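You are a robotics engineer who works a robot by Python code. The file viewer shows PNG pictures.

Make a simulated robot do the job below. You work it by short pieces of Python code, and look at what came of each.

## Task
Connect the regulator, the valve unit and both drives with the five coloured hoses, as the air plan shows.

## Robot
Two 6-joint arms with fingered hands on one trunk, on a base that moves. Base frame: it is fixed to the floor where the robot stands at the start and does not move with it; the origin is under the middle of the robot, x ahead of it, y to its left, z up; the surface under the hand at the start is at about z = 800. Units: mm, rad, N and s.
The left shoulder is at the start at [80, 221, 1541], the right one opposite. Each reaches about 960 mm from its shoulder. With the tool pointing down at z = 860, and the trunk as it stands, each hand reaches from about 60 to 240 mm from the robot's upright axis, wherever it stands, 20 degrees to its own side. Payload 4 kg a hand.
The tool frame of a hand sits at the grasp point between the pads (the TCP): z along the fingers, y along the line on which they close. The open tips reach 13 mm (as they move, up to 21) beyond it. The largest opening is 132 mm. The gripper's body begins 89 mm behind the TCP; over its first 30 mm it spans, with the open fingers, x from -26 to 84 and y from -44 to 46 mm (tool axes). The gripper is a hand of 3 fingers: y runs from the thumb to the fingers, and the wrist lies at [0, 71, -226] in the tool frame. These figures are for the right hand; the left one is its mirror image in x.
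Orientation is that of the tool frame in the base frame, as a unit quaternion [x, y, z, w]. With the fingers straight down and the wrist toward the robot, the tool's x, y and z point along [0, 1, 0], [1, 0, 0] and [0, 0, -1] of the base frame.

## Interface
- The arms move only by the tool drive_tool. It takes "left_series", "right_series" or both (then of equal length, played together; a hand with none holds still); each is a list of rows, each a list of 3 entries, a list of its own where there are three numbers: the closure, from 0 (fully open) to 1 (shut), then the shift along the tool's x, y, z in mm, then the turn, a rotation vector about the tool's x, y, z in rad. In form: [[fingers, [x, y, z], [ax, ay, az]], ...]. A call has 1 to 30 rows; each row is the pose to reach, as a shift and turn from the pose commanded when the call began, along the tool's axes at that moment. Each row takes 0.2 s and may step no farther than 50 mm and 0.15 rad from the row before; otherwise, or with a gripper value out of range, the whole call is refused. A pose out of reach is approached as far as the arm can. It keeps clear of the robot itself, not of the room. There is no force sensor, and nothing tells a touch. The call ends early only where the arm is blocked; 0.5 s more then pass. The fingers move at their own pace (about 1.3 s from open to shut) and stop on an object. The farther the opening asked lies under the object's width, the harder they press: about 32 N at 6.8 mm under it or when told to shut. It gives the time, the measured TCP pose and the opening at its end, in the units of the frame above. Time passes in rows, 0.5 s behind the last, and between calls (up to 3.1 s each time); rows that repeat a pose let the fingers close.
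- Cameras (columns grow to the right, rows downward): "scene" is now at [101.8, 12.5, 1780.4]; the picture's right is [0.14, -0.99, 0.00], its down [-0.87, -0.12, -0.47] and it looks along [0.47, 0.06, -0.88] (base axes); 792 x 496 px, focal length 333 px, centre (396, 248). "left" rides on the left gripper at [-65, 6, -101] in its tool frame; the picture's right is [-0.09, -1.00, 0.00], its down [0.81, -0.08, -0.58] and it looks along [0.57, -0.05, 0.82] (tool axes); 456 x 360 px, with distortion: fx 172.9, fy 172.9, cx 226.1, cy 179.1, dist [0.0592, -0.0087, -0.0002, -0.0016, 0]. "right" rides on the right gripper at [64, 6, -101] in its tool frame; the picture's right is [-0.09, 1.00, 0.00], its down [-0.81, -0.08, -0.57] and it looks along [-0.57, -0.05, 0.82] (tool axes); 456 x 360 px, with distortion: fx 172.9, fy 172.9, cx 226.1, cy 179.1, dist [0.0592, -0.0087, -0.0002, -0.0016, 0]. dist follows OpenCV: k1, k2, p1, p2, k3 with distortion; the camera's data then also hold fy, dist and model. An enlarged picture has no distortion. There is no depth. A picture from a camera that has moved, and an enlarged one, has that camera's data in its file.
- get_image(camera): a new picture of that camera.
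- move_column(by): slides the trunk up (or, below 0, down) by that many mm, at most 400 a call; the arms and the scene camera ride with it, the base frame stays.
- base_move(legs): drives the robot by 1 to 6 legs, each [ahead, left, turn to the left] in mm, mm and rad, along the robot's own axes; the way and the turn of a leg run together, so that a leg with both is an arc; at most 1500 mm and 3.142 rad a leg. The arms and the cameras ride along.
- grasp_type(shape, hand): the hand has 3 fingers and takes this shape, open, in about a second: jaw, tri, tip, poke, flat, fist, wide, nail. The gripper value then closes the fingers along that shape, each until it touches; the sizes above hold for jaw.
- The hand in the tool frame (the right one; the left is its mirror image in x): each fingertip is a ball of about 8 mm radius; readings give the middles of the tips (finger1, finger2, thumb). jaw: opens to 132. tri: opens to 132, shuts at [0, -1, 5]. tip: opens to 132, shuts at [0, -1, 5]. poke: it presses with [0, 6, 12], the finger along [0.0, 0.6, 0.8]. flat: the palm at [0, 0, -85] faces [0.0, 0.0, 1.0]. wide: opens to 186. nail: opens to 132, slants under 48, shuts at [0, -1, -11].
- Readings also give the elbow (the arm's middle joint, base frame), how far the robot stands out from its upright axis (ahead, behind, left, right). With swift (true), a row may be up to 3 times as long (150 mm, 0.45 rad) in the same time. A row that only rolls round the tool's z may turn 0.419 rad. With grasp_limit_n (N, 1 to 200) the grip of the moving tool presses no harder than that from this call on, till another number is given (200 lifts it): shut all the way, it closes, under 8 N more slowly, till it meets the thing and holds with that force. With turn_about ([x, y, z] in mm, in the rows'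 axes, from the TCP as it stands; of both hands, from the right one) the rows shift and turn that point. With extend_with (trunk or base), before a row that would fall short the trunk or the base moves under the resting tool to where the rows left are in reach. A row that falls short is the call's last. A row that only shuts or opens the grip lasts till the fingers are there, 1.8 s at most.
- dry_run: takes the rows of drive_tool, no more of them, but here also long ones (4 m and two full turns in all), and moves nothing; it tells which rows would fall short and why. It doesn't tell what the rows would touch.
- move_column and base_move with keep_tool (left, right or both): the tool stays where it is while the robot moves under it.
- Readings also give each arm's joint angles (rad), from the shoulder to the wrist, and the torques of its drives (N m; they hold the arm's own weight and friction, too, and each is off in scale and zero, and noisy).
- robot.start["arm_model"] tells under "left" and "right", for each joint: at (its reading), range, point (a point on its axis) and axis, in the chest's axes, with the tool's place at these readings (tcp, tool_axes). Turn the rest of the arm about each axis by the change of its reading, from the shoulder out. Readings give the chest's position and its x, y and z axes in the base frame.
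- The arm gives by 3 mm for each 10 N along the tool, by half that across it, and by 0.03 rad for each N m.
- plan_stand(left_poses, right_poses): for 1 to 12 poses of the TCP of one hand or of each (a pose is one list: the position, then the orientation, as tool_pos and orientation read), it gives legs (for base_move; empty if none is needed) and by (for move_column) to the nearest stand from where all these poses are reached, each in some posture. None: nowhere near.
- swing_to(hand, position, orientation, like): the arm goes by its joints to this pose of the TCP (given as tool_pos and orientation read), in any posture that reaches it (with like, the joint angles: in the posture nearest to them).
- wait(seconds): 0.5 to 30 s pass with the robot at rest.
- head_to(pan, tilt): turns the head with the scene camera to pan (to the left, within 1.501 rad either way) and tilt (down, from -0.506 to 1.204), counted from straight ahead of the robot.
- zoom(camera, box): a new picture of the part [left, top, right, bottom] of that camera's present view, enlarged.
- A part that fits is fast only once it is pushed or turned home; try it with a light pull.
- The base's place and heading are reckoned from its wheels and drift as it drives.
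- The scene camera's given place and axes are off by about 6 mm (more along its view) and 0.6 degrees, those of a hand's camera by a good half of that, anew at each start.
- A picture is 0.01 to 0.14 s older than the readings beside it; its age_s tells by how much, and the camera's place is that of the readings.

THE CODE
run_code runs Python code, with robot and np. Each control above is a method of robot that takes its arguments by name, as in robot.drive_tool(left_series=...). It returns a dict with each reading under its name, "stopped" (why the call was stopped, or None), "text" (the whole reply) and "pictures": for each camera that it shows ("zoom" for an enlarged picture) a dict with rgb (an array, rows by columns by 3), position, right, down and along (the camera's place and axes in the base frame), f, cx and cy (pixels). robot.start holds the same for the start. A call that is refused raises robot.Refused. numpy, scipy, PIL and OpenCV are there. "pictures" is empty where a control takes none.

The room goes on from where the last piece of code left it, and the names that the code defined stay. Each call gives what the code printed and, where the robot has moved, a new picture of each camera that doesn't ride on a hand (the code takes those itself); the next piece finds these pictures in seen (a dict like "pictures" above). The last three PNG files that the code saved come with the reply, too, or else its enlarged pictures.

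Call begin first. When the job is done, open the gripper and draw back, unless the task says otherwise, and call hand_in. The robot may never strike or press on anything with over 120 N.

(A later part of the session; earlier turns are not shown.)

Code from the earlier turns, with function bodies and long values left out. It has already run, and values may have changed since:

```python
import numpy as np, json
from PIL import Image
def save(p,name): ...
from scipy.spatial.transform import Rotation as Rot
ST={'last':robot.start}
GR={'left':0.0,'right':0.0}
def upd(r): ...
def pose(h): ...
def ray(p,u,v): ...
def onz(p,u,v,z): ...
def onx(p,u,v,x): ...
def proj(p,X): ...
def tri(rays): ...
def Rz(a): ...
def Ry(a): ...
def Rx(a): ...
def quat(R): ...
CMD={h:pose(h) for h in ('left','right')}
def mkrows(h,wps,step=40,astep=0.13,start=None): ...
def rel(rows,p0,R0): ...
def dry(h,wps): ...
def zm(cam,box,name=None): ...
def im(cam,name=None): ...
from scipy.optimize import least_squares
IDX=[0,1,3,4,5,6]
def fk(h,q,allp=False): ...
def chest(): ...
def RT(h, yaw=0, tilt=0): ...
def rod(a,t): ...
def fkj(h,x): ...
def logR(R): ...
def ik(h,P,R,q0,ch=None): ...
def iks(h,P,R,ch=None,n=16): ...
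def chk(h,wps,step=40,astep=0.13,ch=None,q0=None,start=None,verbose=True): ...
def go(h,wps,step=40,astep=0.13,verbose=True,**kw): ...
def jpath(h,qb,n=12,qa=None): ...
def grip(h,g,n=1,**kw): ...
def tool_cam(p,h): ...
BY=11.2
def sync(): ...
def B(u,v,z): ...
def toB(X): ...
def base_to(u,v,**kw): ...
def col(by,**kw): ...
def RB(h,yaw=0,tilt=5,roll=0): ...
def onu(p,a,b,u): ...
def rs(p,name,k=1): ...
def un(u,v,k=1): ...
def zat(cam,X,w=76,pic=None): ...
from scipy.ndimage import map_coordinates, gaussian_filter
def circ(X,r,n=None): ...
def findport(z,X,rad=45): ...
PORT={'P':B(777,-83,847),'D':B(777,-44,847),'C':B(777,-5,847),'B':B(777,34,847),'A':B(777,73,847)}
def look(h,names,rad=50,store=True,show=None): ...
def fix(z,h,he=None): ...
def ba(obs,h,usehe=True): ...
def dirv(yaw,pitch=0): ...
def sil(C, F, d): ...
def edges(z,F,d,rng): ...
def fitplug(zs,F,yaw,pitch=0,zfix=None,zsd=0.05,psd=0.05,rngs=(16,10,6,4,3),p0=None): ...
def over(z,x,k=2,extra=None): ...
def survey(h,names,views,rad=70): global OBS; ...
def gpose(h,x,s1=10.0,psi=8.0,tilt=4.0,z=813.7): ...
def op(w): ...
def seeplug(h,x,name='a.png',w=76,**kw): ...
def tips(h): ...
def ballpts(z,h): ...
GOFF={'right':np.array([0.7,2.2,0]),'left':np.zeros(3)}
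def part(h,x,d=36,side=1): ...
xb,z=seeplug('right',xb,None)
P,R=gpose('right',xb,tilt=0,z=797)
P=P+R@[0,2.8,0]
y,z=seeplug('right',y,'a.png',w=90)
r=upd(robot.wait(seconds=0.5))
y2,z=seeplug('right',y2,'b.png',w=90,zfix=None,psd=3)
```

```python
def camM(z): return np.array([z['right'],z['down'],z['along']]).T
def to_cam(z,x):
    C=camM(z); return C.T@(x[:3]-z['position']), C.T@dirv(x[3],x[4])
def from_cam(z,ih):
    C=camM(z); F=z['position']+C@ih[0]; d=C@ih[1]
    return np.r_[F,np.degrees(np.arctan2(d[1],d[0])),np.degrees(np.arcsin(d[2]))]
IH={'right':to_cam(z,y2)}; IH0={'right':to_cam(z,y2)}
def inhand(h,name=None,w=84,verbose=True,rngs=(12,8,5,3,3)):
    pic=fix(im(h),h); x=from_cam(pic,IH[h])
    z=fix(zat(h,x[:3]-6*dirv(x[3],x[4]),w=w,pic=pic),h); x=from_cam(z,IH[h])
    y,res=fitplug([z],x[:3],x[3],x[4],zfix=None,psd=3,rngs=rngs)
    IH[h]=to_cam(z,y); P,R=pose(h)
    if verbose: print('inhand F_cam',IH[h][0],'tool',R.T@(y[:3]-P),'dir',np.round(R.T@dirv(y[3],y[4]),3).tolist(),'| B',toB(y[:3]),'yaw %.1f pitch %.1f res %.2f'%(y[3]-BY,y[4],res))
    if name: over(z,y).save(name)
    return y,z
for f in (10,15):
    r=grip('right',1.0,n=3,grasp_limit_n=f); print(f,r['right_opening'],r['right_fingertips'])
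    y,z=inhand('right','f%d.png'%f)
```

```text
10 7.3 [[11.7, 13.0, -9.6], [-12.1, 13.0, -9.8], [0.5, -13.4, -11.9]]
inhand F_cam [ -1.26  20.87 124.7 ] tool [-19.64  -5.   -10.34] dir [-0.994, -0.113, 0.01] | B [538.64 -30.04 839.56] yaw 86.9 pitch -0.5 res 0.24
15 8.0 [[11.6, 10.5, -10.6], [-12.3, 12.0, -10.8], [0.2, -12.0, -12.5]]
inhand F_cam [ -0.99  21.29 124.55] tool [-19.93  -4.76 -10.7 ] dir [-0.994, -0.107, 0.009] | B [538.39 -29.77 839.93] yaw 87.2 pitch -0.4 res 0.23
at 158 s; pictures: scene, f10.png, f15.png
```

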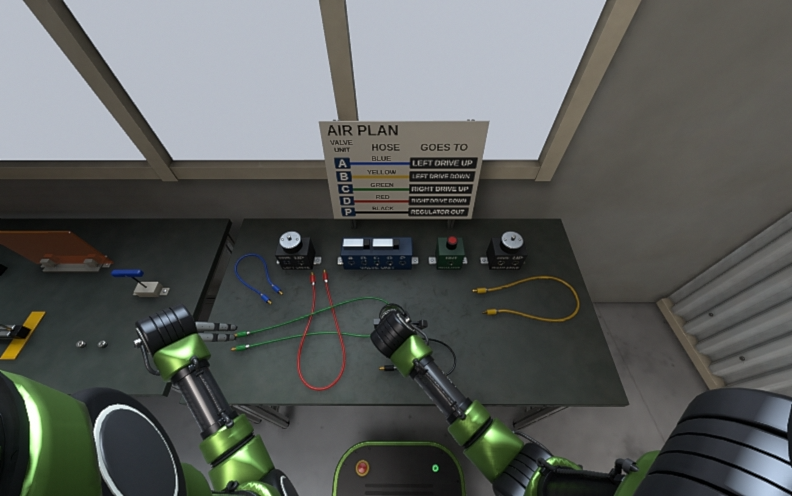

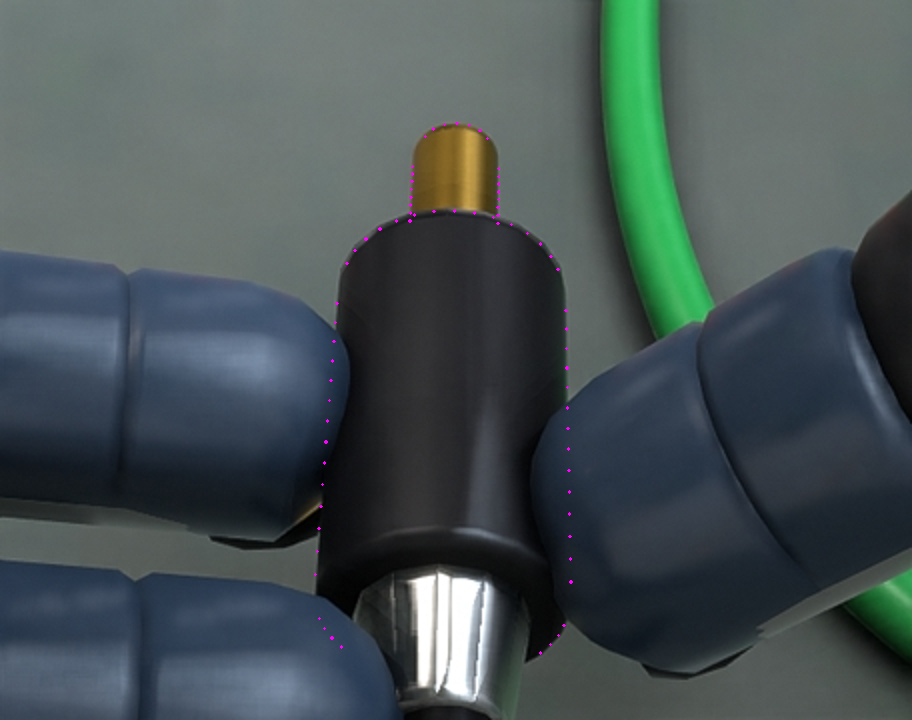

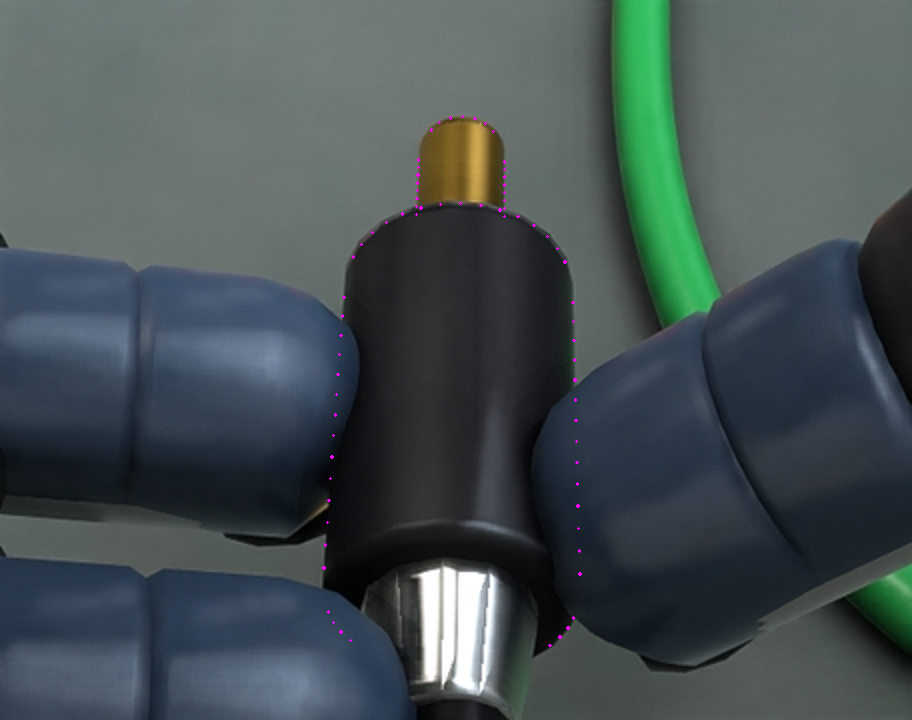

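```python
def align(a,b):
    v=np.cross(a,b); s=np.linalg.norm(v); return np.eye(3) if s<1e-9 else Rot.from_rotvec(v/s*np.arctan2(s,a@b)).as_matrix()
PT={}
def settool(h,y):
    P,R=pose(h); PT[h]=(R.T@(y[:3]-P),R.T@dirv(y[3],y[4]))
def tp(h,F,yaw=0,roll=0,pitch=0):
    Ft,dt=PT[h]; R0=RT(h,0,0); R=Rz(BY+yaw)@Ry(-pitch)@Rx(roll)@align(R0@dt,np.array([1.,0,0]))@R0
    return np.array(F)-R@Ft,R
settool('right',y)
U=B(1,0,0)
w=[tp('right',B(560,-60,870),80),tp('right',B(650,-180,875),40),tp('right',PORT['REG']-50*U+[0,0,10],0),tp('right',PORT['REG']-40*U,0)]
if chk('right',w): go('right',w,step=20,astep=0.08)
upd(robot.wait(seconds=0.5))
y,z=inhand('right','a.png',w=120)
rs(im('right'),'b.png',2)
```

```text
chk right maxerr 0.0 margin 0.41 dq 0.11 [-0.25  0.46  0.    0.97 -0.69 -1.55 -1.37]
right t 164.1 pos [749.4 -83.4 834.6] err [1.5  0.97 0.54] rerr [-0.21  0.26 -0.09] open 8.0 q [-0.246, 0.463, 0.0, 0.981, -0.691, -1.56, -1.377]
inhand F_cam [ -1.05  22.89 130.91] tool [-25.4   -4.86  -5.54] dir [-0.992, -0.125, 0.008] | B [ 744.46 -229.07  840.44] yaw -1.2 pitch -0.2 res 0.29
at 165 s; pictures: scene, a.png, b.png
```

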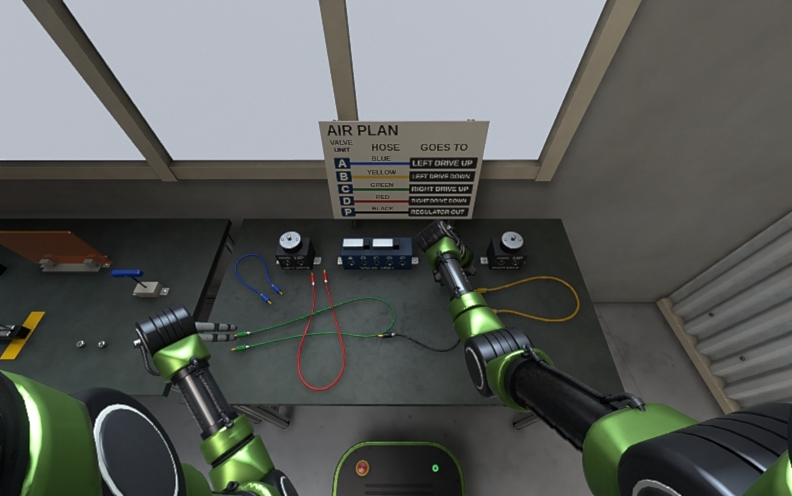

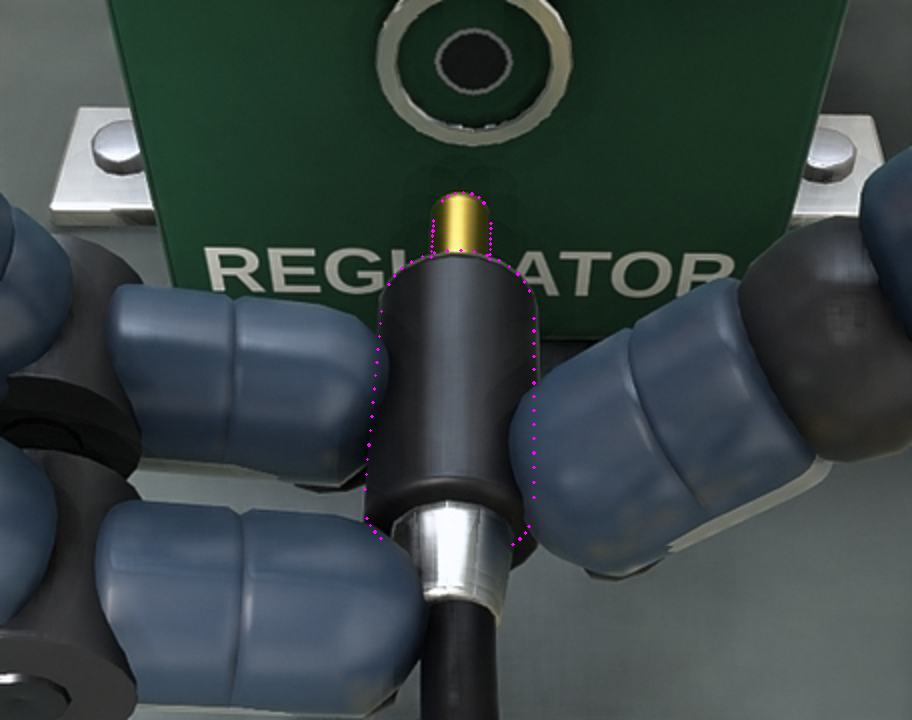

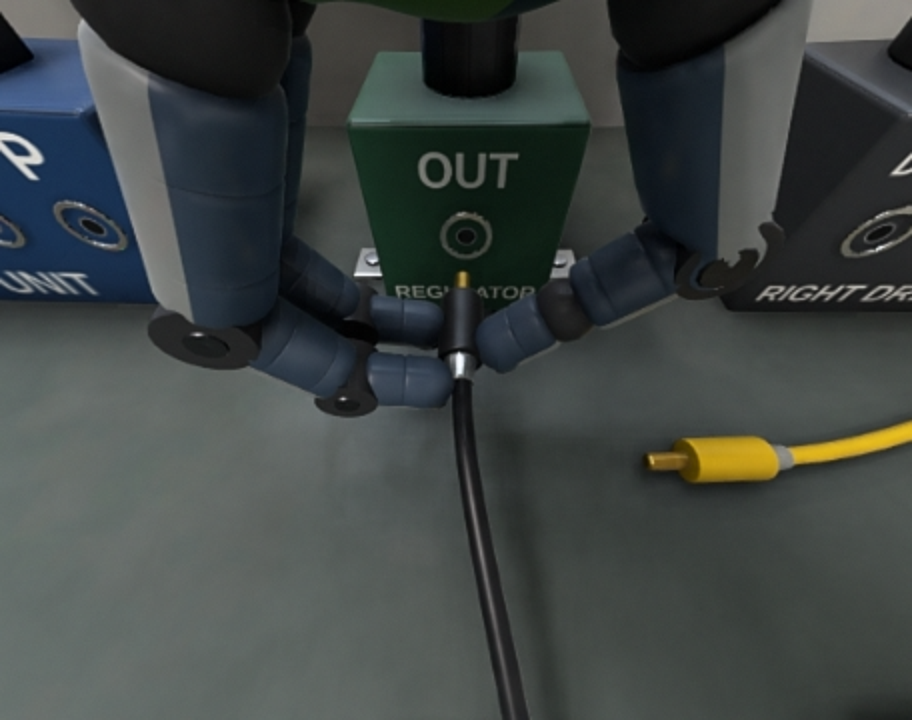

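```python
def fit2(z,x,mask=None,dsd=0.6,psd=2.0,ysd=5.0,rngs=(8,5,3,3)):
    x0=x.copy(); C=np.array(z['position']); vr=(x0[:3]-C)/np.linalg.norm(x0[:3]-C)
    for rng in rngs:
        q,n,w,Lb=edges(z,x[:3],dirv(x[3],x[4]),rng)
        if mask is not None: w=w*mask(z,sil(C,x[:3],dirv(x[3],x[4]))[0])
        def f(y):
            P=sil(C,y[:3],dirv(y[3],y[4]))[0]
            return np.sum((proj(z,P)-q)*n,1)*w if len(P)==len(q) else np.zeros(len(q))
        def ff(y):
            r=f(y); c=rng/4; r=np.sign(r)*c*np.sqrt(np.log1p((r/c)**2))
            return np.r_[r,((y[:3]-x0[:3])@vr)/dsd,(y[4]-x0[4])/psd,(y[3]-x0[3])/ysd]
        x=least_squares(ff,x).x
    r=f(x)[w>0.3]
    return x,float(np.sqrt(np.mean(np.clip(r,-2,2)**2))),int((w>0.3).sum())
def fingermask(h):
    def m(z,P):
        rgb=z['rgb']; uv=proj(z,P); ok=np.ones(len(P)); Pt,R=pose(h)
        for c in tips(h)-R@[0,2.0*(h=='right'),0]:
            cu=proj(z,c)[0]; rad=9.3*z['f']/np.linalg.norm(c-z['position']); ok*=np.linalg.norm(uv-cu,axis=1)>rad
        return ok
    return m
def inhand(h,name=None,w=76,verbose=True,ahead=0,ref=None,**kw):
    pic=fix(im(h),h); x=from_cam(pic,ref or IH[h])
    z=fix(zat(h,x[:3]+(ahead-4)*dirv(x[3],x[4]),w=w,pic=pic),h); x=from_cam(z,ref or IH[h])
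    y,res,nn=fit2(z,x,fingermask(h),**kw)
    IH[h]=to_cam(z,y); P,R=pose(h)
    if verbose: print('inhand F_cam',IH[h][0],'tool',R.T@(y[:3]-P),'dir',np.round(R.T@dirv(y[3],y[4]),3).tolist(),'| B',toB(y[:3]),'yaw %.1f pitch %.1f res %.2f n %d'%(y[3]-BY,y[4],res,nn))
    if name: over(z,y).save(name)
    return y,z
IH['right']=(np.array([-0.99,21.29,124.55]),IH['right'][1])
y,z=inhand('right','a.png')
def seeport(h,n,rad=30):
    z=fix(zat(h,PORT[n]),h); c,sc,r_,res=findport(z,PORT[n],rad); o,d=ray(z,*c)
    Xz=o+d*(PORT[n][2]-o[2])/d[2]; Xu=o+d*((PORT[n]-o)@U)/(d@U); Xn=o+d*((PORT[n]-o)@d)
    print('port',n,'near',toB(Xn),'stored',toB(PORT[n]),'sc %.1f r %.2f res %.2f'%(sc,r_,res))
    return Xn,z,c,(res<0.12 and sc>0)
X,zp,c,ok=seeport('right','REG')
def ringfit(z,X):
    g=gaussian_filter(np.sqrt(z['rgb'].astype(float))*16,(0.7,0.7,0)); rr=np.arange(6.5,12,0.02); out=[]
    e=circ(X,1)-X
    P=(X-1.0*U)+e[:,None,:]*rr[None,:,None]; uv=proj(z,P.reshape(-1,3)).reshape(48,-1,2)
    V=np.stack([map_coordinates(g[...,c],[uv[...,1],uv[...,0]],order=1,mode='nearest') for c in range(3)],-1)
    return rr,V
rr,V=ringfit(zp,X); Image.fromarray(np.repeat(np.clip((V/16)**2,0,255).astype(np.uint8),8,0)).resize((1100,384)).save('b.png')
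```

```text
inhand F_cam [ -0.96  21.31 124.23] tool [-20.3   -4.39 -10.1 ] dir [-0.994, -0.105, 0.015] | B [ 739.32 -229.13  844.99] yaw 0.0 pitch -0.7 res 0.60 n 43
port REG near [ 777.49 -230.33  844.95] stored [ 777.49 -230.64  844.95] sc 23.5 r 3.92 res 0.04
at 165 s; pictures: a.png, b.png
```

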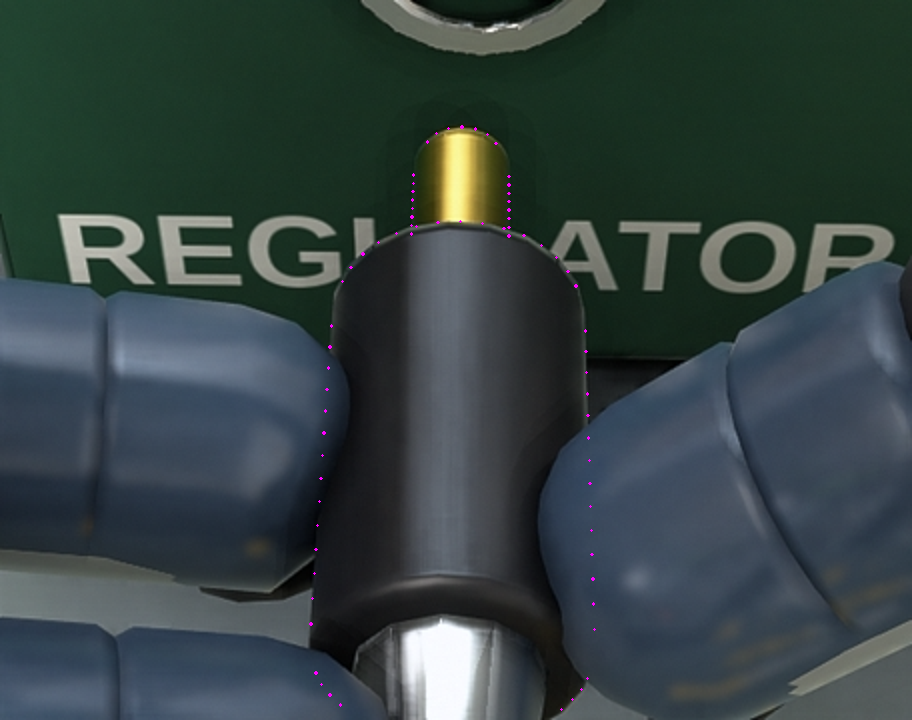

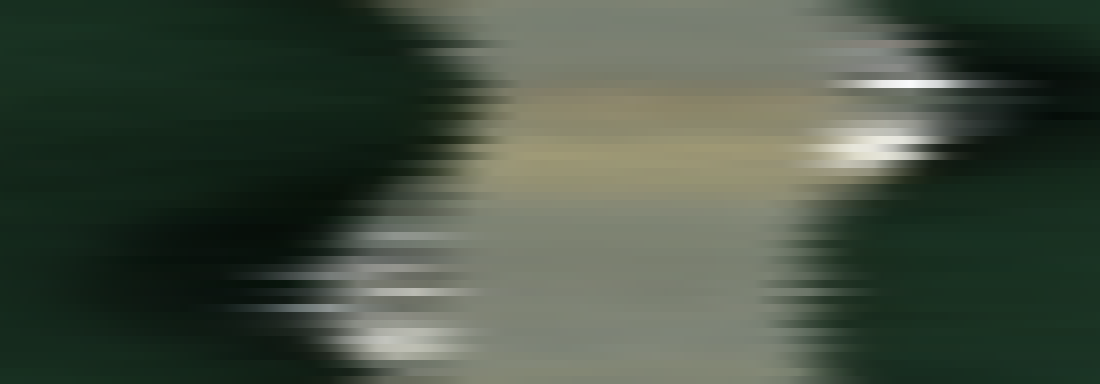

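```python
def servo(h,y,X,gap,rot=True,step=8):
    # bring pin tip to X - gap*U, axis along U
    d=dirv(y[3],y[4]); tip=y[:3]+14*d; Pc,Rc=CMD[h]; Pm,Rm=pose(h)
    A=align(d,U) if rot else np.eye(3)
    tip_new=Pm+A@(tip-Pm); delta=(X-gap*U)-tip_new
    return go(h,[(Pc+delta,A@Rc)],step=step,verbose=False)
def rep(y,X):
    tip=y[:3]+14*dirv(y[3],y[4]); e=toB(tip-X); print('   tip-port (u,v,z)',e); return e
for it in range(2):
    servo('right',y,X,9,rot=(it==0)); upd(robot.wait(seconds=0.5))
    y,z=inhand('right','a.png',ahead=10); X,zp,c,ok=seeport('right','REG'); rep(y,X)
```

```text
inhand F_cam [ -0.96  21.27 124.  ] tool [-20.33  -4.89 -11.99] dir [-0.994, -0.109, 0.019] | B [ 754.03 -231.7   846.83] yaw -0.1 pitch -0.2 res 0.45 n 43
port REG near [ 778.43 -231.09  846.14] stored [ 777.49 -230.64  844.95] sc 22.7 r 3.97 res 0.04
   tip-port (u,v,z) [-10.4   -0.62   0.63]
inhand F_cam [ -0.96  21.25 123.92] tool [-20.49  -5.49 -11.5 ] dir [-0.994, -0.108, 0.019] | B [ 755.3  -231.16  845.24] yaw -0.0 pitch -0.2 res 0.45 n 43
port REG near [ 778.44 -231.42  846.17] stored [ 777.49 -230.64  844.95] sc 26.6 r 3.97 res 0.05
   tip-port (u,v,z) [-9.14  0.25 -0.97]
at 167 s; pictures: scene, a.png
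```

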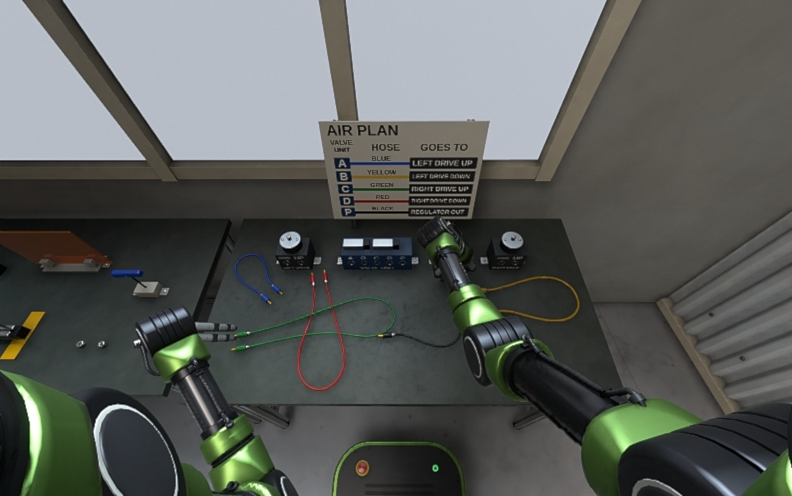

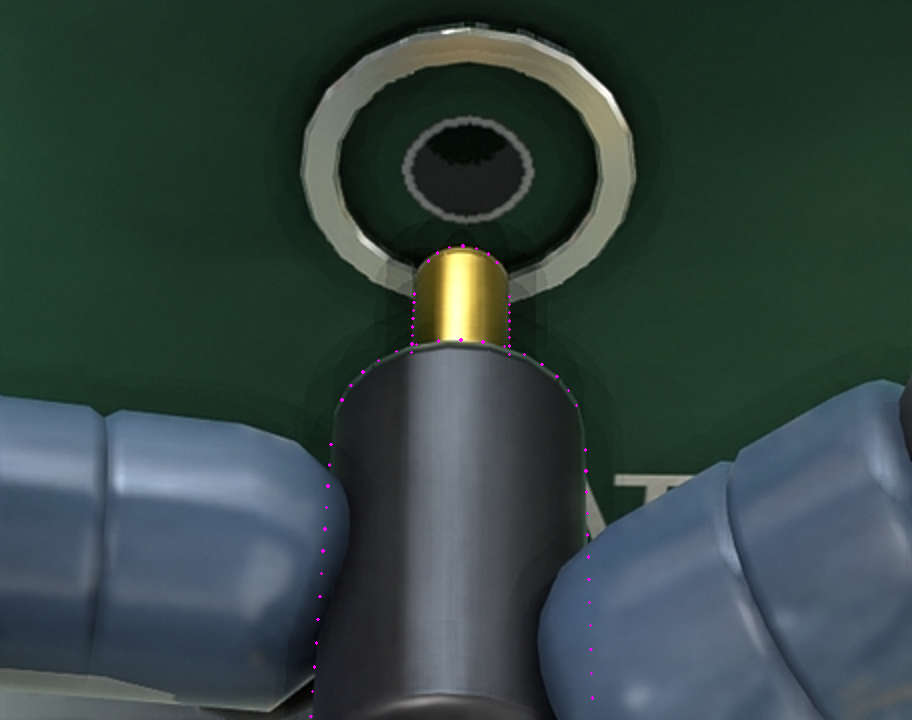

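```python
def jac(h):
    q=np.array(ST['last'][h+'_joint angles'])[IDX]; _,_,J,_=fkj(h,q); cR=chest()[1]; return cR@J[:3]/1000
def tq(h): return np.array(ST['last'][h+'_joint torques'])[IDX]
def force(h,t0):
    J=jac(h); return toB(np.linalg.lstsq(J.T,tq(h)-t0,rcond=None)[0])
go('right',[(CMD['right'][0]+B(3,-0.2,0.6),None)],verbose=False); upd(robot.wait(seconds=0.5))
P0=CMD['right'][0].copy(); t0=tq('right'); M0=pose('right')[0]; tiles=[]
for s in (3,5,7,9,11):
    go('right',[(P0+s*U,None)],verbose=False); upd(robot.wait(seconds=0.5))
    z=fix(zat('right',PORT['REG']-8*U),'right'); tiles.append(np.rot90(z['rgb'],2))
    print(s,'moved',toB(pose('right')[0]-M0),'F',force('right',t0))
Image.fromarray(np.vstack([np.hstack(tiles[:3]),np.hstack(tiles[3:]+[tiles[-1]*0])])).save('a.png')
```

```text
3 moved [ 2.37 -0.88 -1.2 ] F [ 0.05 -0.98 -0.04]
5 moved [ 5.28 -1.66 -0.6 ] F [ 0.48 -0.44  0.33]
7 moved [ 6.43 -0.46  0.  ] F [ 1.06 -0.71  0.13]
9 moved [ 8.18 -0.91  0.3 ] F [ 2.63 -1.98 -0.33]
11 moved [ 6.96 -0.87 -0.9 ] F [ 4.72 -1.3  -0.19]
at 174 s; pictures: scene, a.png
```

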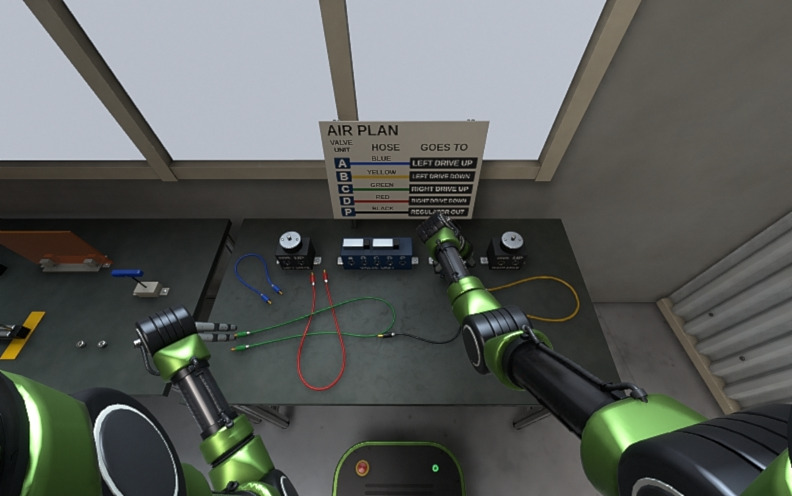

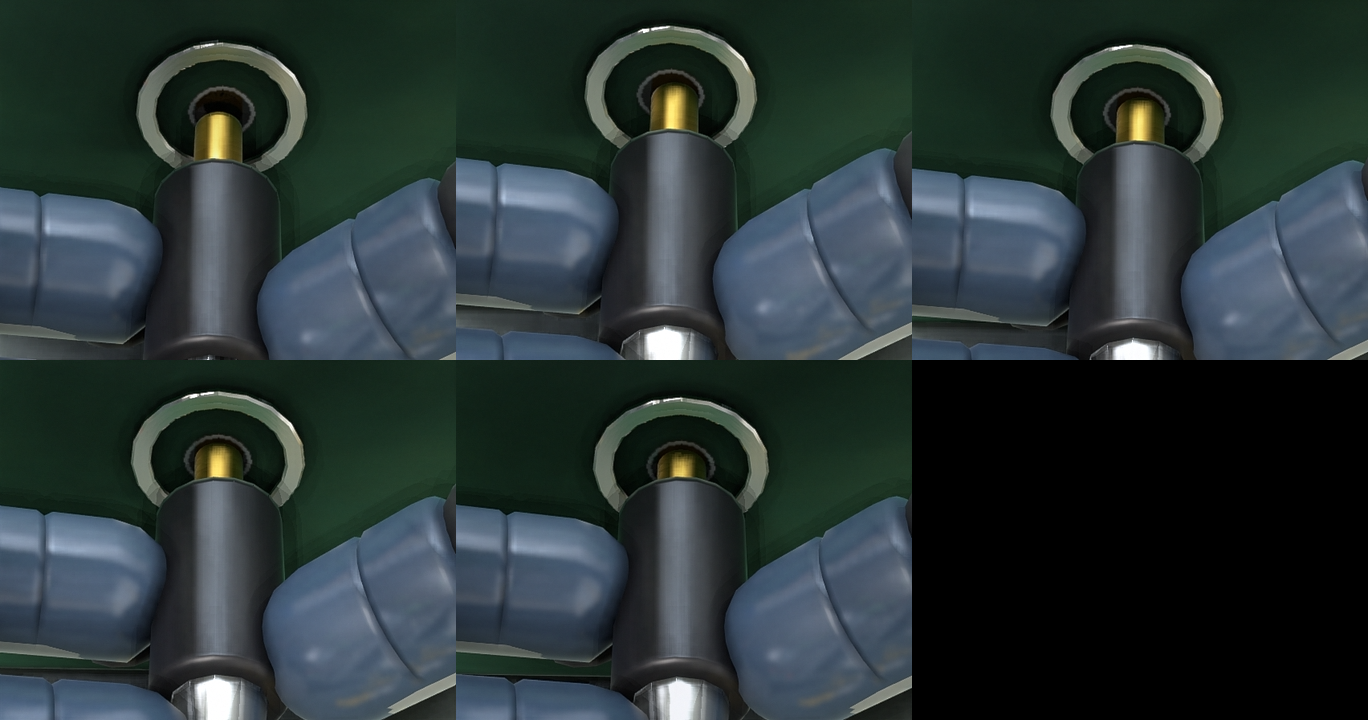

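```python
def tile(ts,name,nc=3):
    ts=list(ts)
    while len(ts)%nc: ts.append(ts[-1]*0)
    Image.fromarray(np.vstack([np.hstack(ts[i:i+nc]) for i in range(0,len(ts),nc)])).save(name)
tiles=[]
for s in (13,15,17,19,21,23):
    go('right',[(P0+s*U,None)],verbose=False); upd(robot.wait(seconds=0.5))
    z=fix(zat('right',PORT['REG']-8*U),'right'); tiles.append(np.rot90(z['rgb'],2)); F_=force('right',t0)
    print(s,'moved',toB(pose('right')[0]-M0),'F',F_,ST['last']['right_opening'])
    if F_[0]>20: break
tile(tiles,'a.png')
```

```text
13 moved [11.18 -1.19  0.2 ] F [ 3.4  -1.57  0.31] 8.0
15 moved [11.49 -1.15 -1.5 ] F [ 5.25 -2.38 -1.15] 8.0
17 moved [11.63 -2.    1.2 ] F [ 7.25 -1.04  0.7 ] 8.0
19 moved [13.99 -1.44 -0.4 ] F [10.19 -0.45 -0.15] 8.0
21 moved [13.65 -1.58 -0.2 ] F [14.   -1.31 -0.51] 8.1
23 moved [16.04  0.19 -0.6 ] F [15.64 -0.38 -0.72] 8.2
at 181 s; pictures: scene, a.png
```

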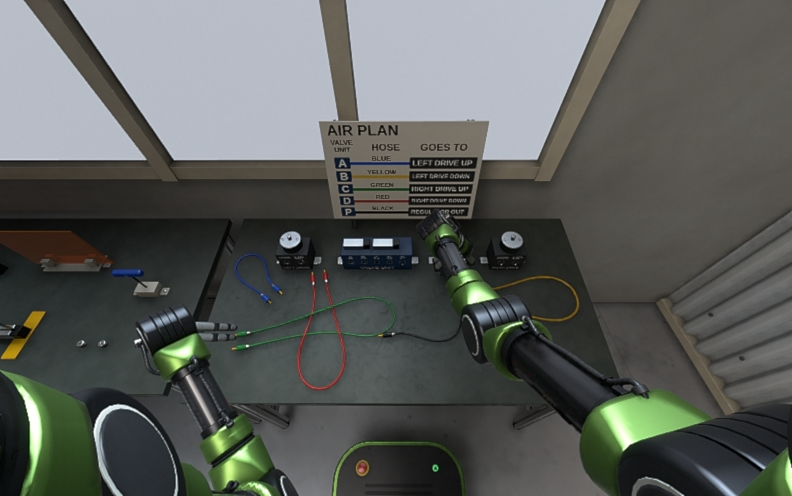

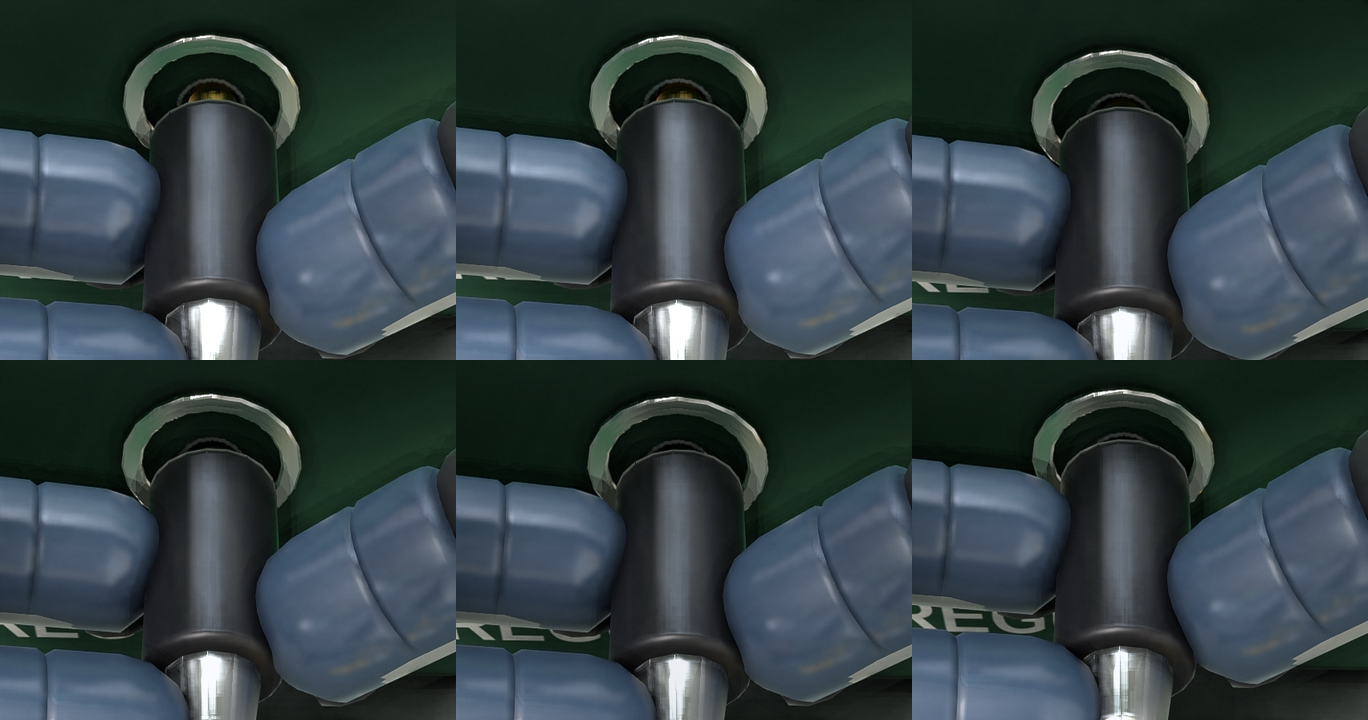

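```python
def rerr(h): return toB(np.degrees(Rot.from_matrix(pose(h)[1]@CMD[h][1].T).as_rotvec()))
print(rerr('right'))
def ringfind(z,X,rad=25):
    # centre + scale of the metal ring from its upper part; returns 3D centre on the face
    g=gaussian_filter(z['rgb'].astype(float).mean(2),0.8); ang=np.radians(np.linspace(-10,190,61)); e=np.outer(np.cos(ang),B(0,1,0))+np.outer(np.sin(ang),[0,0,1.])
    Xf=X-0.65*U; c=proj(z,Xf)[0]; o={r:proj(z,Xf+r*e)-c for r in(7.4,9.3,10.1,12.0)}
    def S(o,cs):
        P=cs[:,None,:]+o[None]; return map_coordinates(g,[P[...,1],P[...,0]],order=1,mode='nearest')
    gx=np.arange(-rad,rad+1,1.0); cs=c+np.stack(np.meshgrid(gx,gx),-1).reshape(-1,2)
    sc=np.mean(np.clip(np.minimum(S(o[9.3],cs),S(o[10.1],cs))-np.maximum(S(o[7.4],cs),S(o[12.0],cs)),-10,30),1)
    c1=cs[sc.argmax()]; O,d=ray(z,*c1); Xf=O+d*((Xf-O)@d)
    rr=np.arange(7.6,11.8,0.03)
    for it in range(3):
        P=Xf+e[:,None,:]*rr[None,:,None]; uv=proj(z,P.reshape(-1,3)).reshape(len(e),-1,2)
        V=np.sqrt(map_coordinates(g,[uv[...,1],uv[...,0]],order=1,mode='nearest')); G=np.gradient(V,axis=1)
        ki=np.argmax(G*(rr<9.5),1); ko=np.argmax(-G*(rr>9.9),1); n=np.arange(len(e))
        qi=uv[n,ki]; qo=uv[n,ko]; sn=np.clip(np.sin(ang),0,1); 
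        def f(Y):
            r=[]
            for q,R_,sh,wt in((qi,RING[0],0,1.0),(qo,RING[1],1,1.0)):
                Oo=np.array(z['position']); D=np.array([ray(z,*qq)[1] for qq in q]) if False else (np.array(z['along'])+np.outer((q[:,0]-z['cx'])/z['f'],z['right'])+np.outer((q[:,1]-z['cy'])/z['f'],z['down']))
                Hh=Oo+D*(((Y-Oo)@U)/(D@U))[:,None]
                r.append(np.linalg.norm(Hh-Y,axis=1)-R_-sh*RING[2]*sn)
            return np.concatenate(r)
        s=least_squares(f,Xf,loss='cauchy',f_scale=0.12); Xf=s.x
    return Xf+0.65*U,float(np.median(np.abs(s.fun))),float(sc.max())
RING=[8.7,10.7,0.6]
print([ (toB(a),b,c) for a,b,c in [ringfind(zp,PORT['REG'])]])
z=fix(zat('right',PORT['REG']-8*U),'right'); Xr,e_,s_=ringfind(z,PORT['REG']); print(toB(Xr),e_,s_)
def bodymask(h):
    fm=fingermask(h)
    def m(z,P):
        return fm(z,P)*MASKLB(z,P)
    return m
def fitbody(h,z,**kw):
    x=from_cam(z,IH[h]); Lb=sil(np.array(z['position']),x[:3],dirv(x[3],x[4]))[2]; fm=fingermask(h)
    keep=~np.isin(Lb,['pin','tip'])
    y,res,nn=fit2(z,x,lambda z,P: fm(z,P)*keep,**kw); return y,res,nn
y,res,nn=fitbody('right',z,rngs=(12,8,5,3),dsd=0.3,psd=1); print(toB(y[:3]-Xr),y[3]-BY,y[4],res,nn,to_cam(z,y)[0])
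over(z,y,extra=np.vstack([circ(Xr-0.65*U,8.7),circ(Xr-0.65*U,10.7)])).save('a.png')
```

```text
[-0.18  0.39 -0.07]
[(array([ 776.79, -231.45,  847.15]), 0.0789488223742505, 30.0)]
[ 776.84 -230.53  847.41] 0.07226888960668187 30.0
[-2.29 -0.27 -1.51] 0.5364873798371725 -0.01630906323671771 0.8587559395547429 24 [ -0.46  20.17 124.02]
at 181 s; pictures: a.png
```

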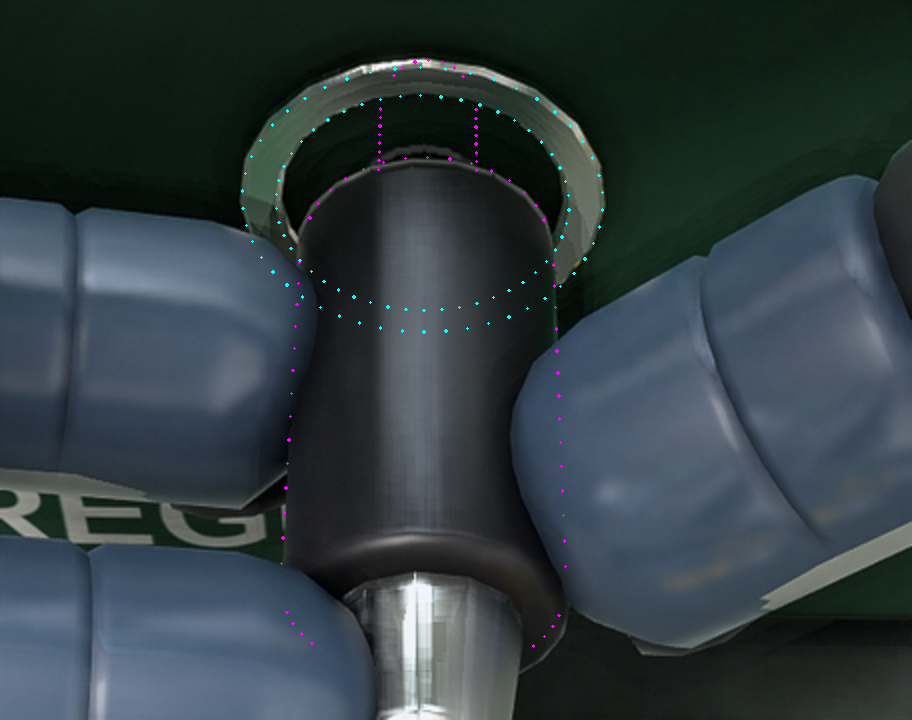

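```python
def gap(h,n):
    z=fix(zat(h,PORT[n]-8*U),h); Xr,e_,s_=ringfind(z,PORT[n]); y,res,nn=fitbody(h,z,rngs=(14,8,5,3),dsd=0.3,psd=1)
    o=np.array(z['position']); d=(y[:3]-o); Fz=o+d*(Xr[2]-o[2])/d[2]
    return -toB(Fz-Xr)[0],z,y
r=grip('right',1.0,n=2,grasp_limit_n=22)
tiles=[]
for s in (25,27,29,31,33,35):
    go('right',[(P0+s*U,None)],verbose=False); upd(robot.wait(seconds=0.5))
    g_,z,y=gap('right','REG'); tiles.append(np.rot90(z['rgb'],2)); F_=force('right',t0)
    print(s,'moved',toB(pose('right')[0]-M0),'F',F_,ST['last']['right_opening'],'gap %.1f'%g_,to_cam(z,y)[0],rerr('right'))
    if F_[0]>30 or g_<0.5: break
tile(tiles,'a.png')
```

```text
25 moved [16.71  0.46 -0.4 ] F [17.97  0.19 -0.78] 8.2 gap 3.3 [ -0.23  20.27 124.01] [-0.18  0.39 -0.07]
27 moved [19.59 -0.41 -0.1 ] F [14.48  0.26 -1.09] 8.2 gap -1.3 [ -0.28  20.97 123.96] [-0.18  0.39 -0.07]
at 184 s; pictures: scene, a.png
```

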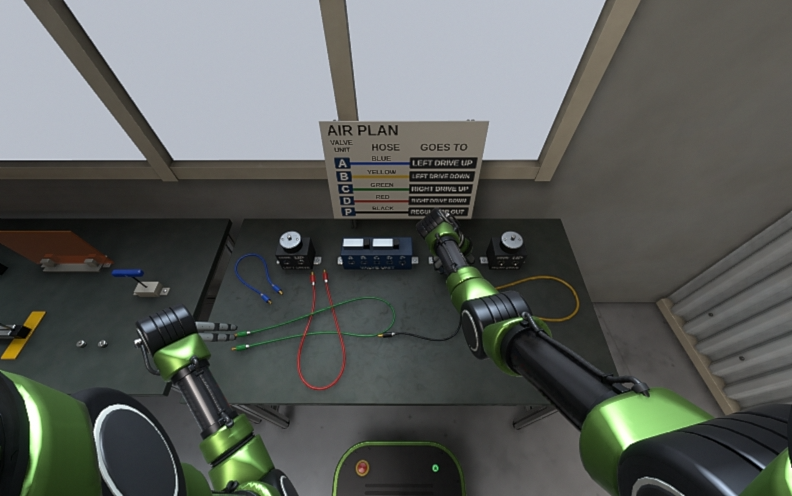

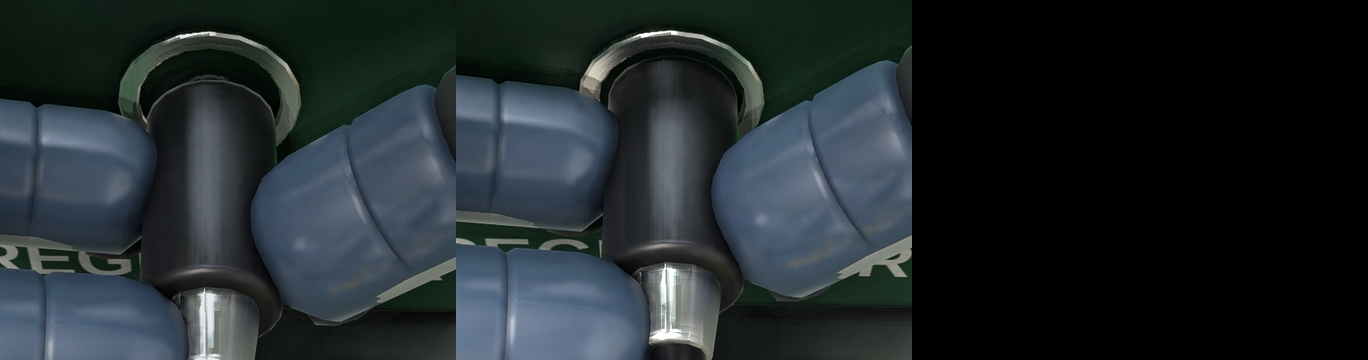

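```python
tiles=[]
for s in (29,22,17,14):
    go('right',[(P0+s*U,None)],verbose=False,step=4); upd(robot.wait(seconds=0.5))
    g_,z,y=gap('right','REG'); tiles.append(np.rot90(z['rgb'],2)); F_=force('right',t0)
    print(s,'moved',toB(pose('right')[0]-M0),'F',F_,ST['last']['right_opening'],'gap %.1f'%g_,to_cam(z,y)[0],rerr('right'))
tile(tiles,'a.png',2)
```

```text
29 moved [19.91 -0.37 -0.4 ] F [18.97 -0.64 -2.77] 8.2 gap -1.3 [ -0.28  20.96 123.96] [-0.18  0.39 -0.07]
22 moved [19.22 -0.24  0.  ] F [5.43 0.55 0.14] 8.2 gap -1.3 [ -0.39  21.16 123.94] [-0.18  0.27 -0.07]
17 moved [18.77 -0.45 -0.3 ] F [-4.18  1.47  0.91] 7.9 gap -1.3 [ -0.56  21.32 123.89] [ 0.05  0.26 -0.07]
14 moved [18.67  1.09  0.6 ] F [-9.34  1.81  1.32] 8.0 gap -1.3 [ -0.8   21.19 123.93] [ 0.04  0.03 -0.18]
at 189 s; pictures: scene, a.png
```

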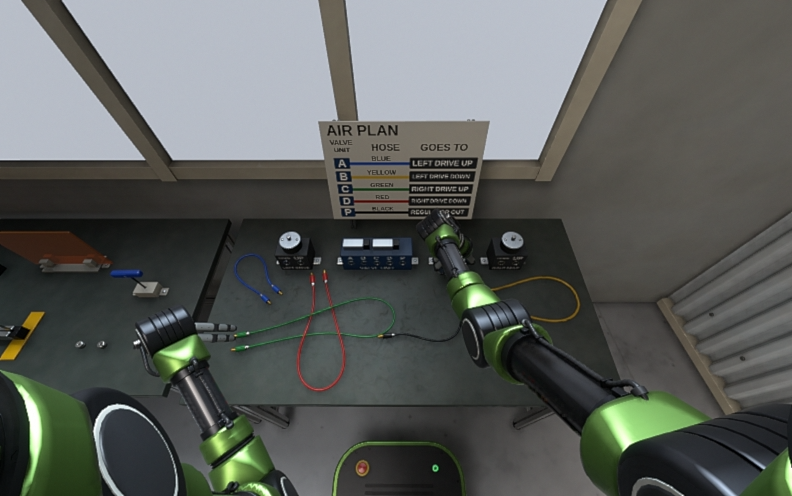

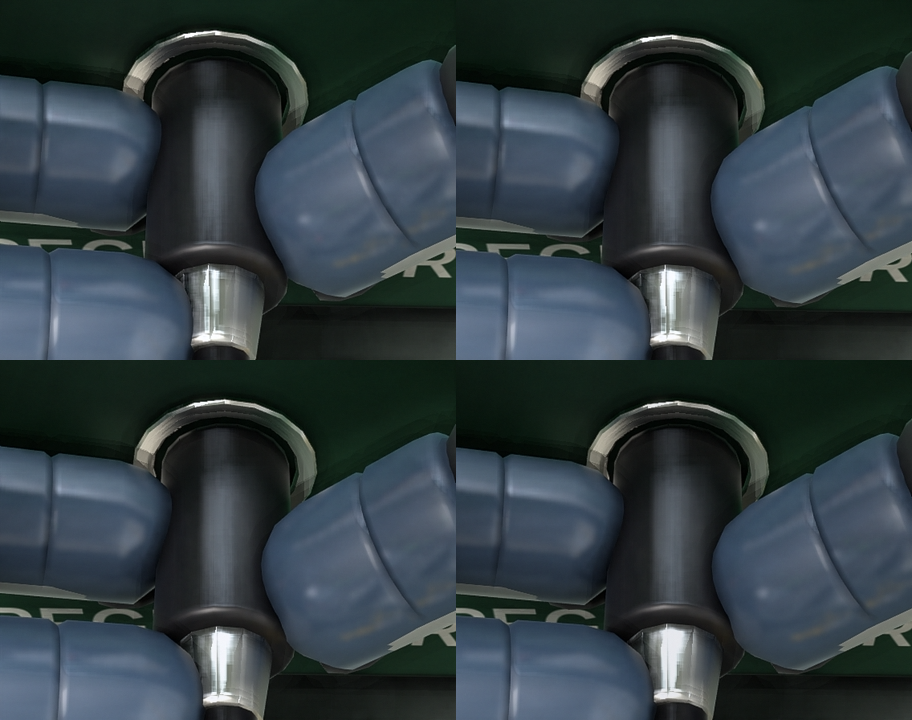

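```python
go('right',[(P0+18.5*U,None)],verbose=False,step=4)
r=grip('right',op(30)); print(r['right_opening'])
Pc=CMD['right'][0].copy()
go('right',[(Pc-4*U,None),(Pc-4*U+[0,0,30],None),(Pc-40*U+[0,0,60],None)],step=10)
rs(zat('right',PORT['REG']-20*U,w=120),'a.png',2)
go('right',[(B(600,-300,920),RB('right',40,0))])
S=im('scene'); Z=zm('scene',[340,280,480,370],'b.png')
```

```text
31.0
right t 193.2 pos [747.6 -85.8 895.4] err [ 1.32 -0.32  1.65] rerr [-0.1   0.13  0.05] open 30.8 q [-0.248, 0.414, 0.0, 1.234, -0.703, -1.709, -1.499]
right t 194.8 pos [ 649.  -177.7  920.5] err [2.16 0.05 0.5 ] rerr [ 0.05  0.15 -0.12] open 30.8 q [-0.115, -0.023, 0.0, 1.883, -0.571, -1.454, -2.203]
at 195 s; pictures: scene, a.png, b.png
```

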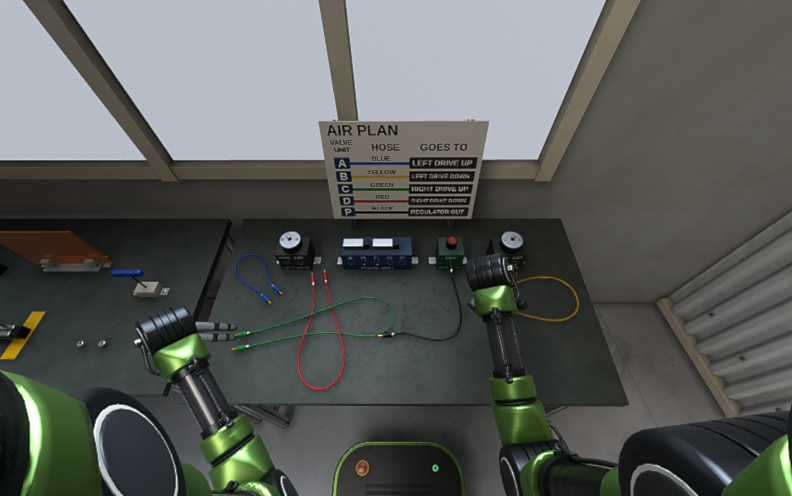

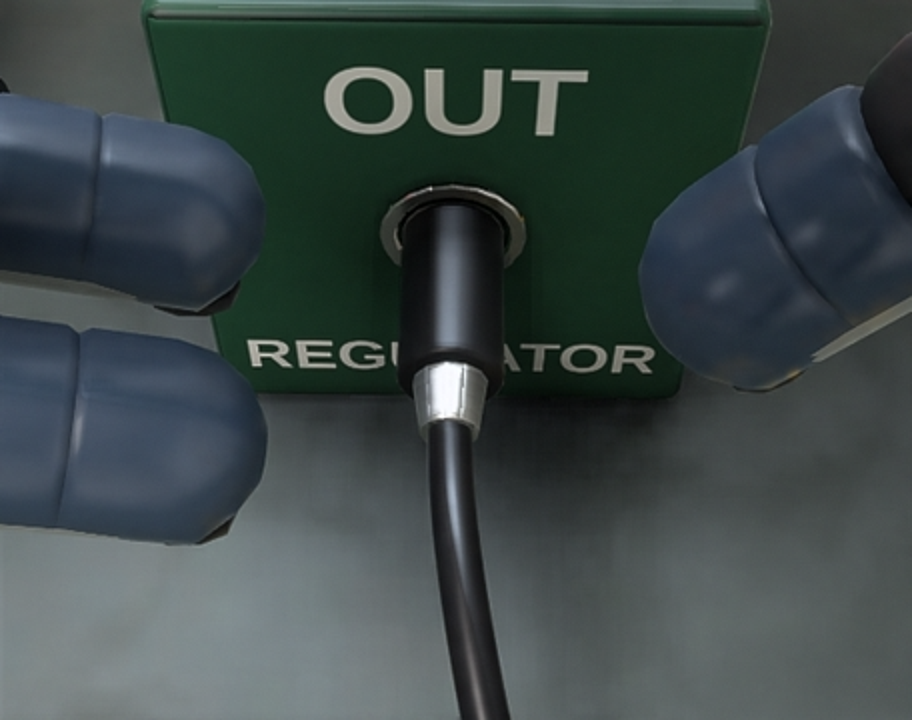

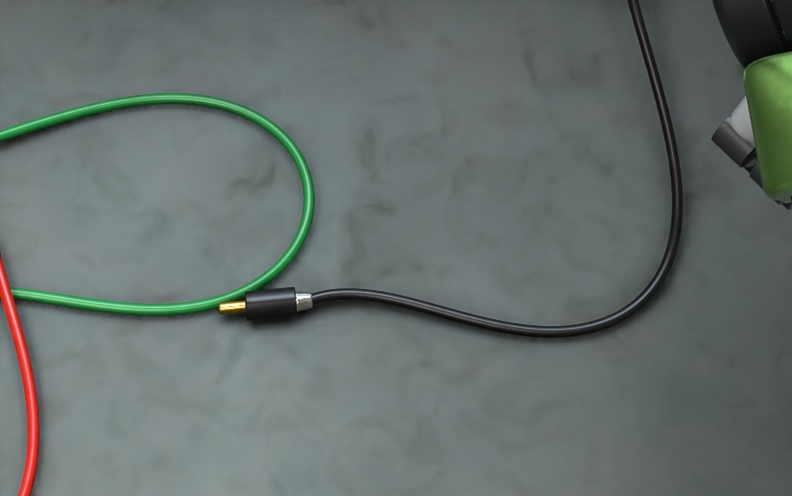

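```python
SOFF=B(2,3,0)
def guess(Z,tip,back,z=807.5):
    a=onz(Z,*tip,z); b=onz(Z,*back,z); d=(a-b)/np.linalg.norm(a-b); F=(a+b)/2+10*d+SOFF
    x=np.r_[F,np.degrees(np.arctan2(d[1],d[0])),0]; print('guess',toB(F),'yaw %.1f len %.1f'%(x[3]-BY,np.linalg.norm(a-b))); return x
def coarse(z,x,R_=12,ya=12):
    g=gaussian_filter(np.sqrt(z['rgb'].astype(float))*16,(1.8,1.8,0)); gy,gx=np.gradient(g,axis=(0,1))
    Jxx=(gx*gx).sum(-1);Jyy=(gy*gy).sum(-1);Jxy=(gx*gy).sum(-1); H,W=Jxx.shape; best=(-1,None)
    c0=proj(z,x[:3])[0]; sc=z['f']/np.linalg.norm(x[:3]-z['position']); k=np.arange(-R_*sc,R_*sc+1,2.0); O=np.stack(np.meshgrid(k,k),-1).reshape(-1,2)
    for yw in np.arange(-ya,ya+1,2.0):
        P,T,Lb=sil(np.array(z['position']),x[:3],dirv(x[3]+yw,x[4])); uv=proj(z,P); t=proj(z,P+0.1*T)-uv; t/=np.linalg.norm(t,axis=1)[:,None]; nx,ny=-t[:,1],t[:,0]
        Q=np.round(uv[None]+O[:,None]).astype(int); ins=(Q[...,0]>=0)&(Q[...,0]<W)&(Q[...,1]>=0)&(Q[...,1]<H); a=np.clip(Q[...,1],0,H-1); b=np.clip(Q[...,0],0,W-1)
        xx,yy,xy=Jxx[a,b],Jyy[a,b],Jxy[a,b]; en=xx*nx*nx+2*xy*nx*ny+yy*ny*ny
        s=(np.clip(np.sqrt(np.maximum(2*en-(xx+yy),0)),0,9)*ins).mean(1); i=s.argmax()
        if s[i]>best[0]: best=(s[i],yw,O[i])
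    F=onz(z,*(c0+best[2]),x[2]); return np.r_[F,x[3]+best[1],x[4]]
def findplug(h,x,name='a.png',R_=12,ya=14):
    z=fix(zat(h,x[:3]-8*dirv(x[3],x[4]),w=100),h); x1=coarse(z,x,R_,ya)
    y,z=seeplug(h,x1,name,rngs=(10,6,4,3)); print('  total shift',toB(y[:3]-x[:3]),'%.1f'%(y[3]-x[3])); return y,z
x=guess(Z,(219,307),(313,300))
upd(robot.grasp_type(shape='jaw',hand='right')); GR['right']=0; grip('right',op(55),grasp_limit_n=200)
P,R=gpose('right',x,tilt=0,psi=0,z=860)
w=[(P,R)]
if chk('right',w): go('right',w)
upd(robot.wait(seconds=0.5))
x,z=findplug('right',x); rs(im('right'),'b.png',2)
```

```text
guess [560.1  -26.97 807.5 ] yaw 94.6 len 47.9
chk right maxerr 0.0 margin 0.52 dq 0.08 [-0.66  0.01  0.    1.67 -0.41 -1.1  -2.49]
right t 199.7 pos [561.  62. 859.] err [ 0.35  0.84 -1.  ] rerr [-0.11  0.23 -0.09] open 54.5 q [-0.658, 0.002, 0.0, 1.681, -0.401, -1.107, -2.487]
plug [558.63 -20.57 807.51] yaw 95.6 pitch -0.0 res 0.26 shift [-0.    0.03  0.01]
  total shift [-1.46  6.41  0.01] 1.0
at 200 s; pictures: scene, a.png, b.png
```

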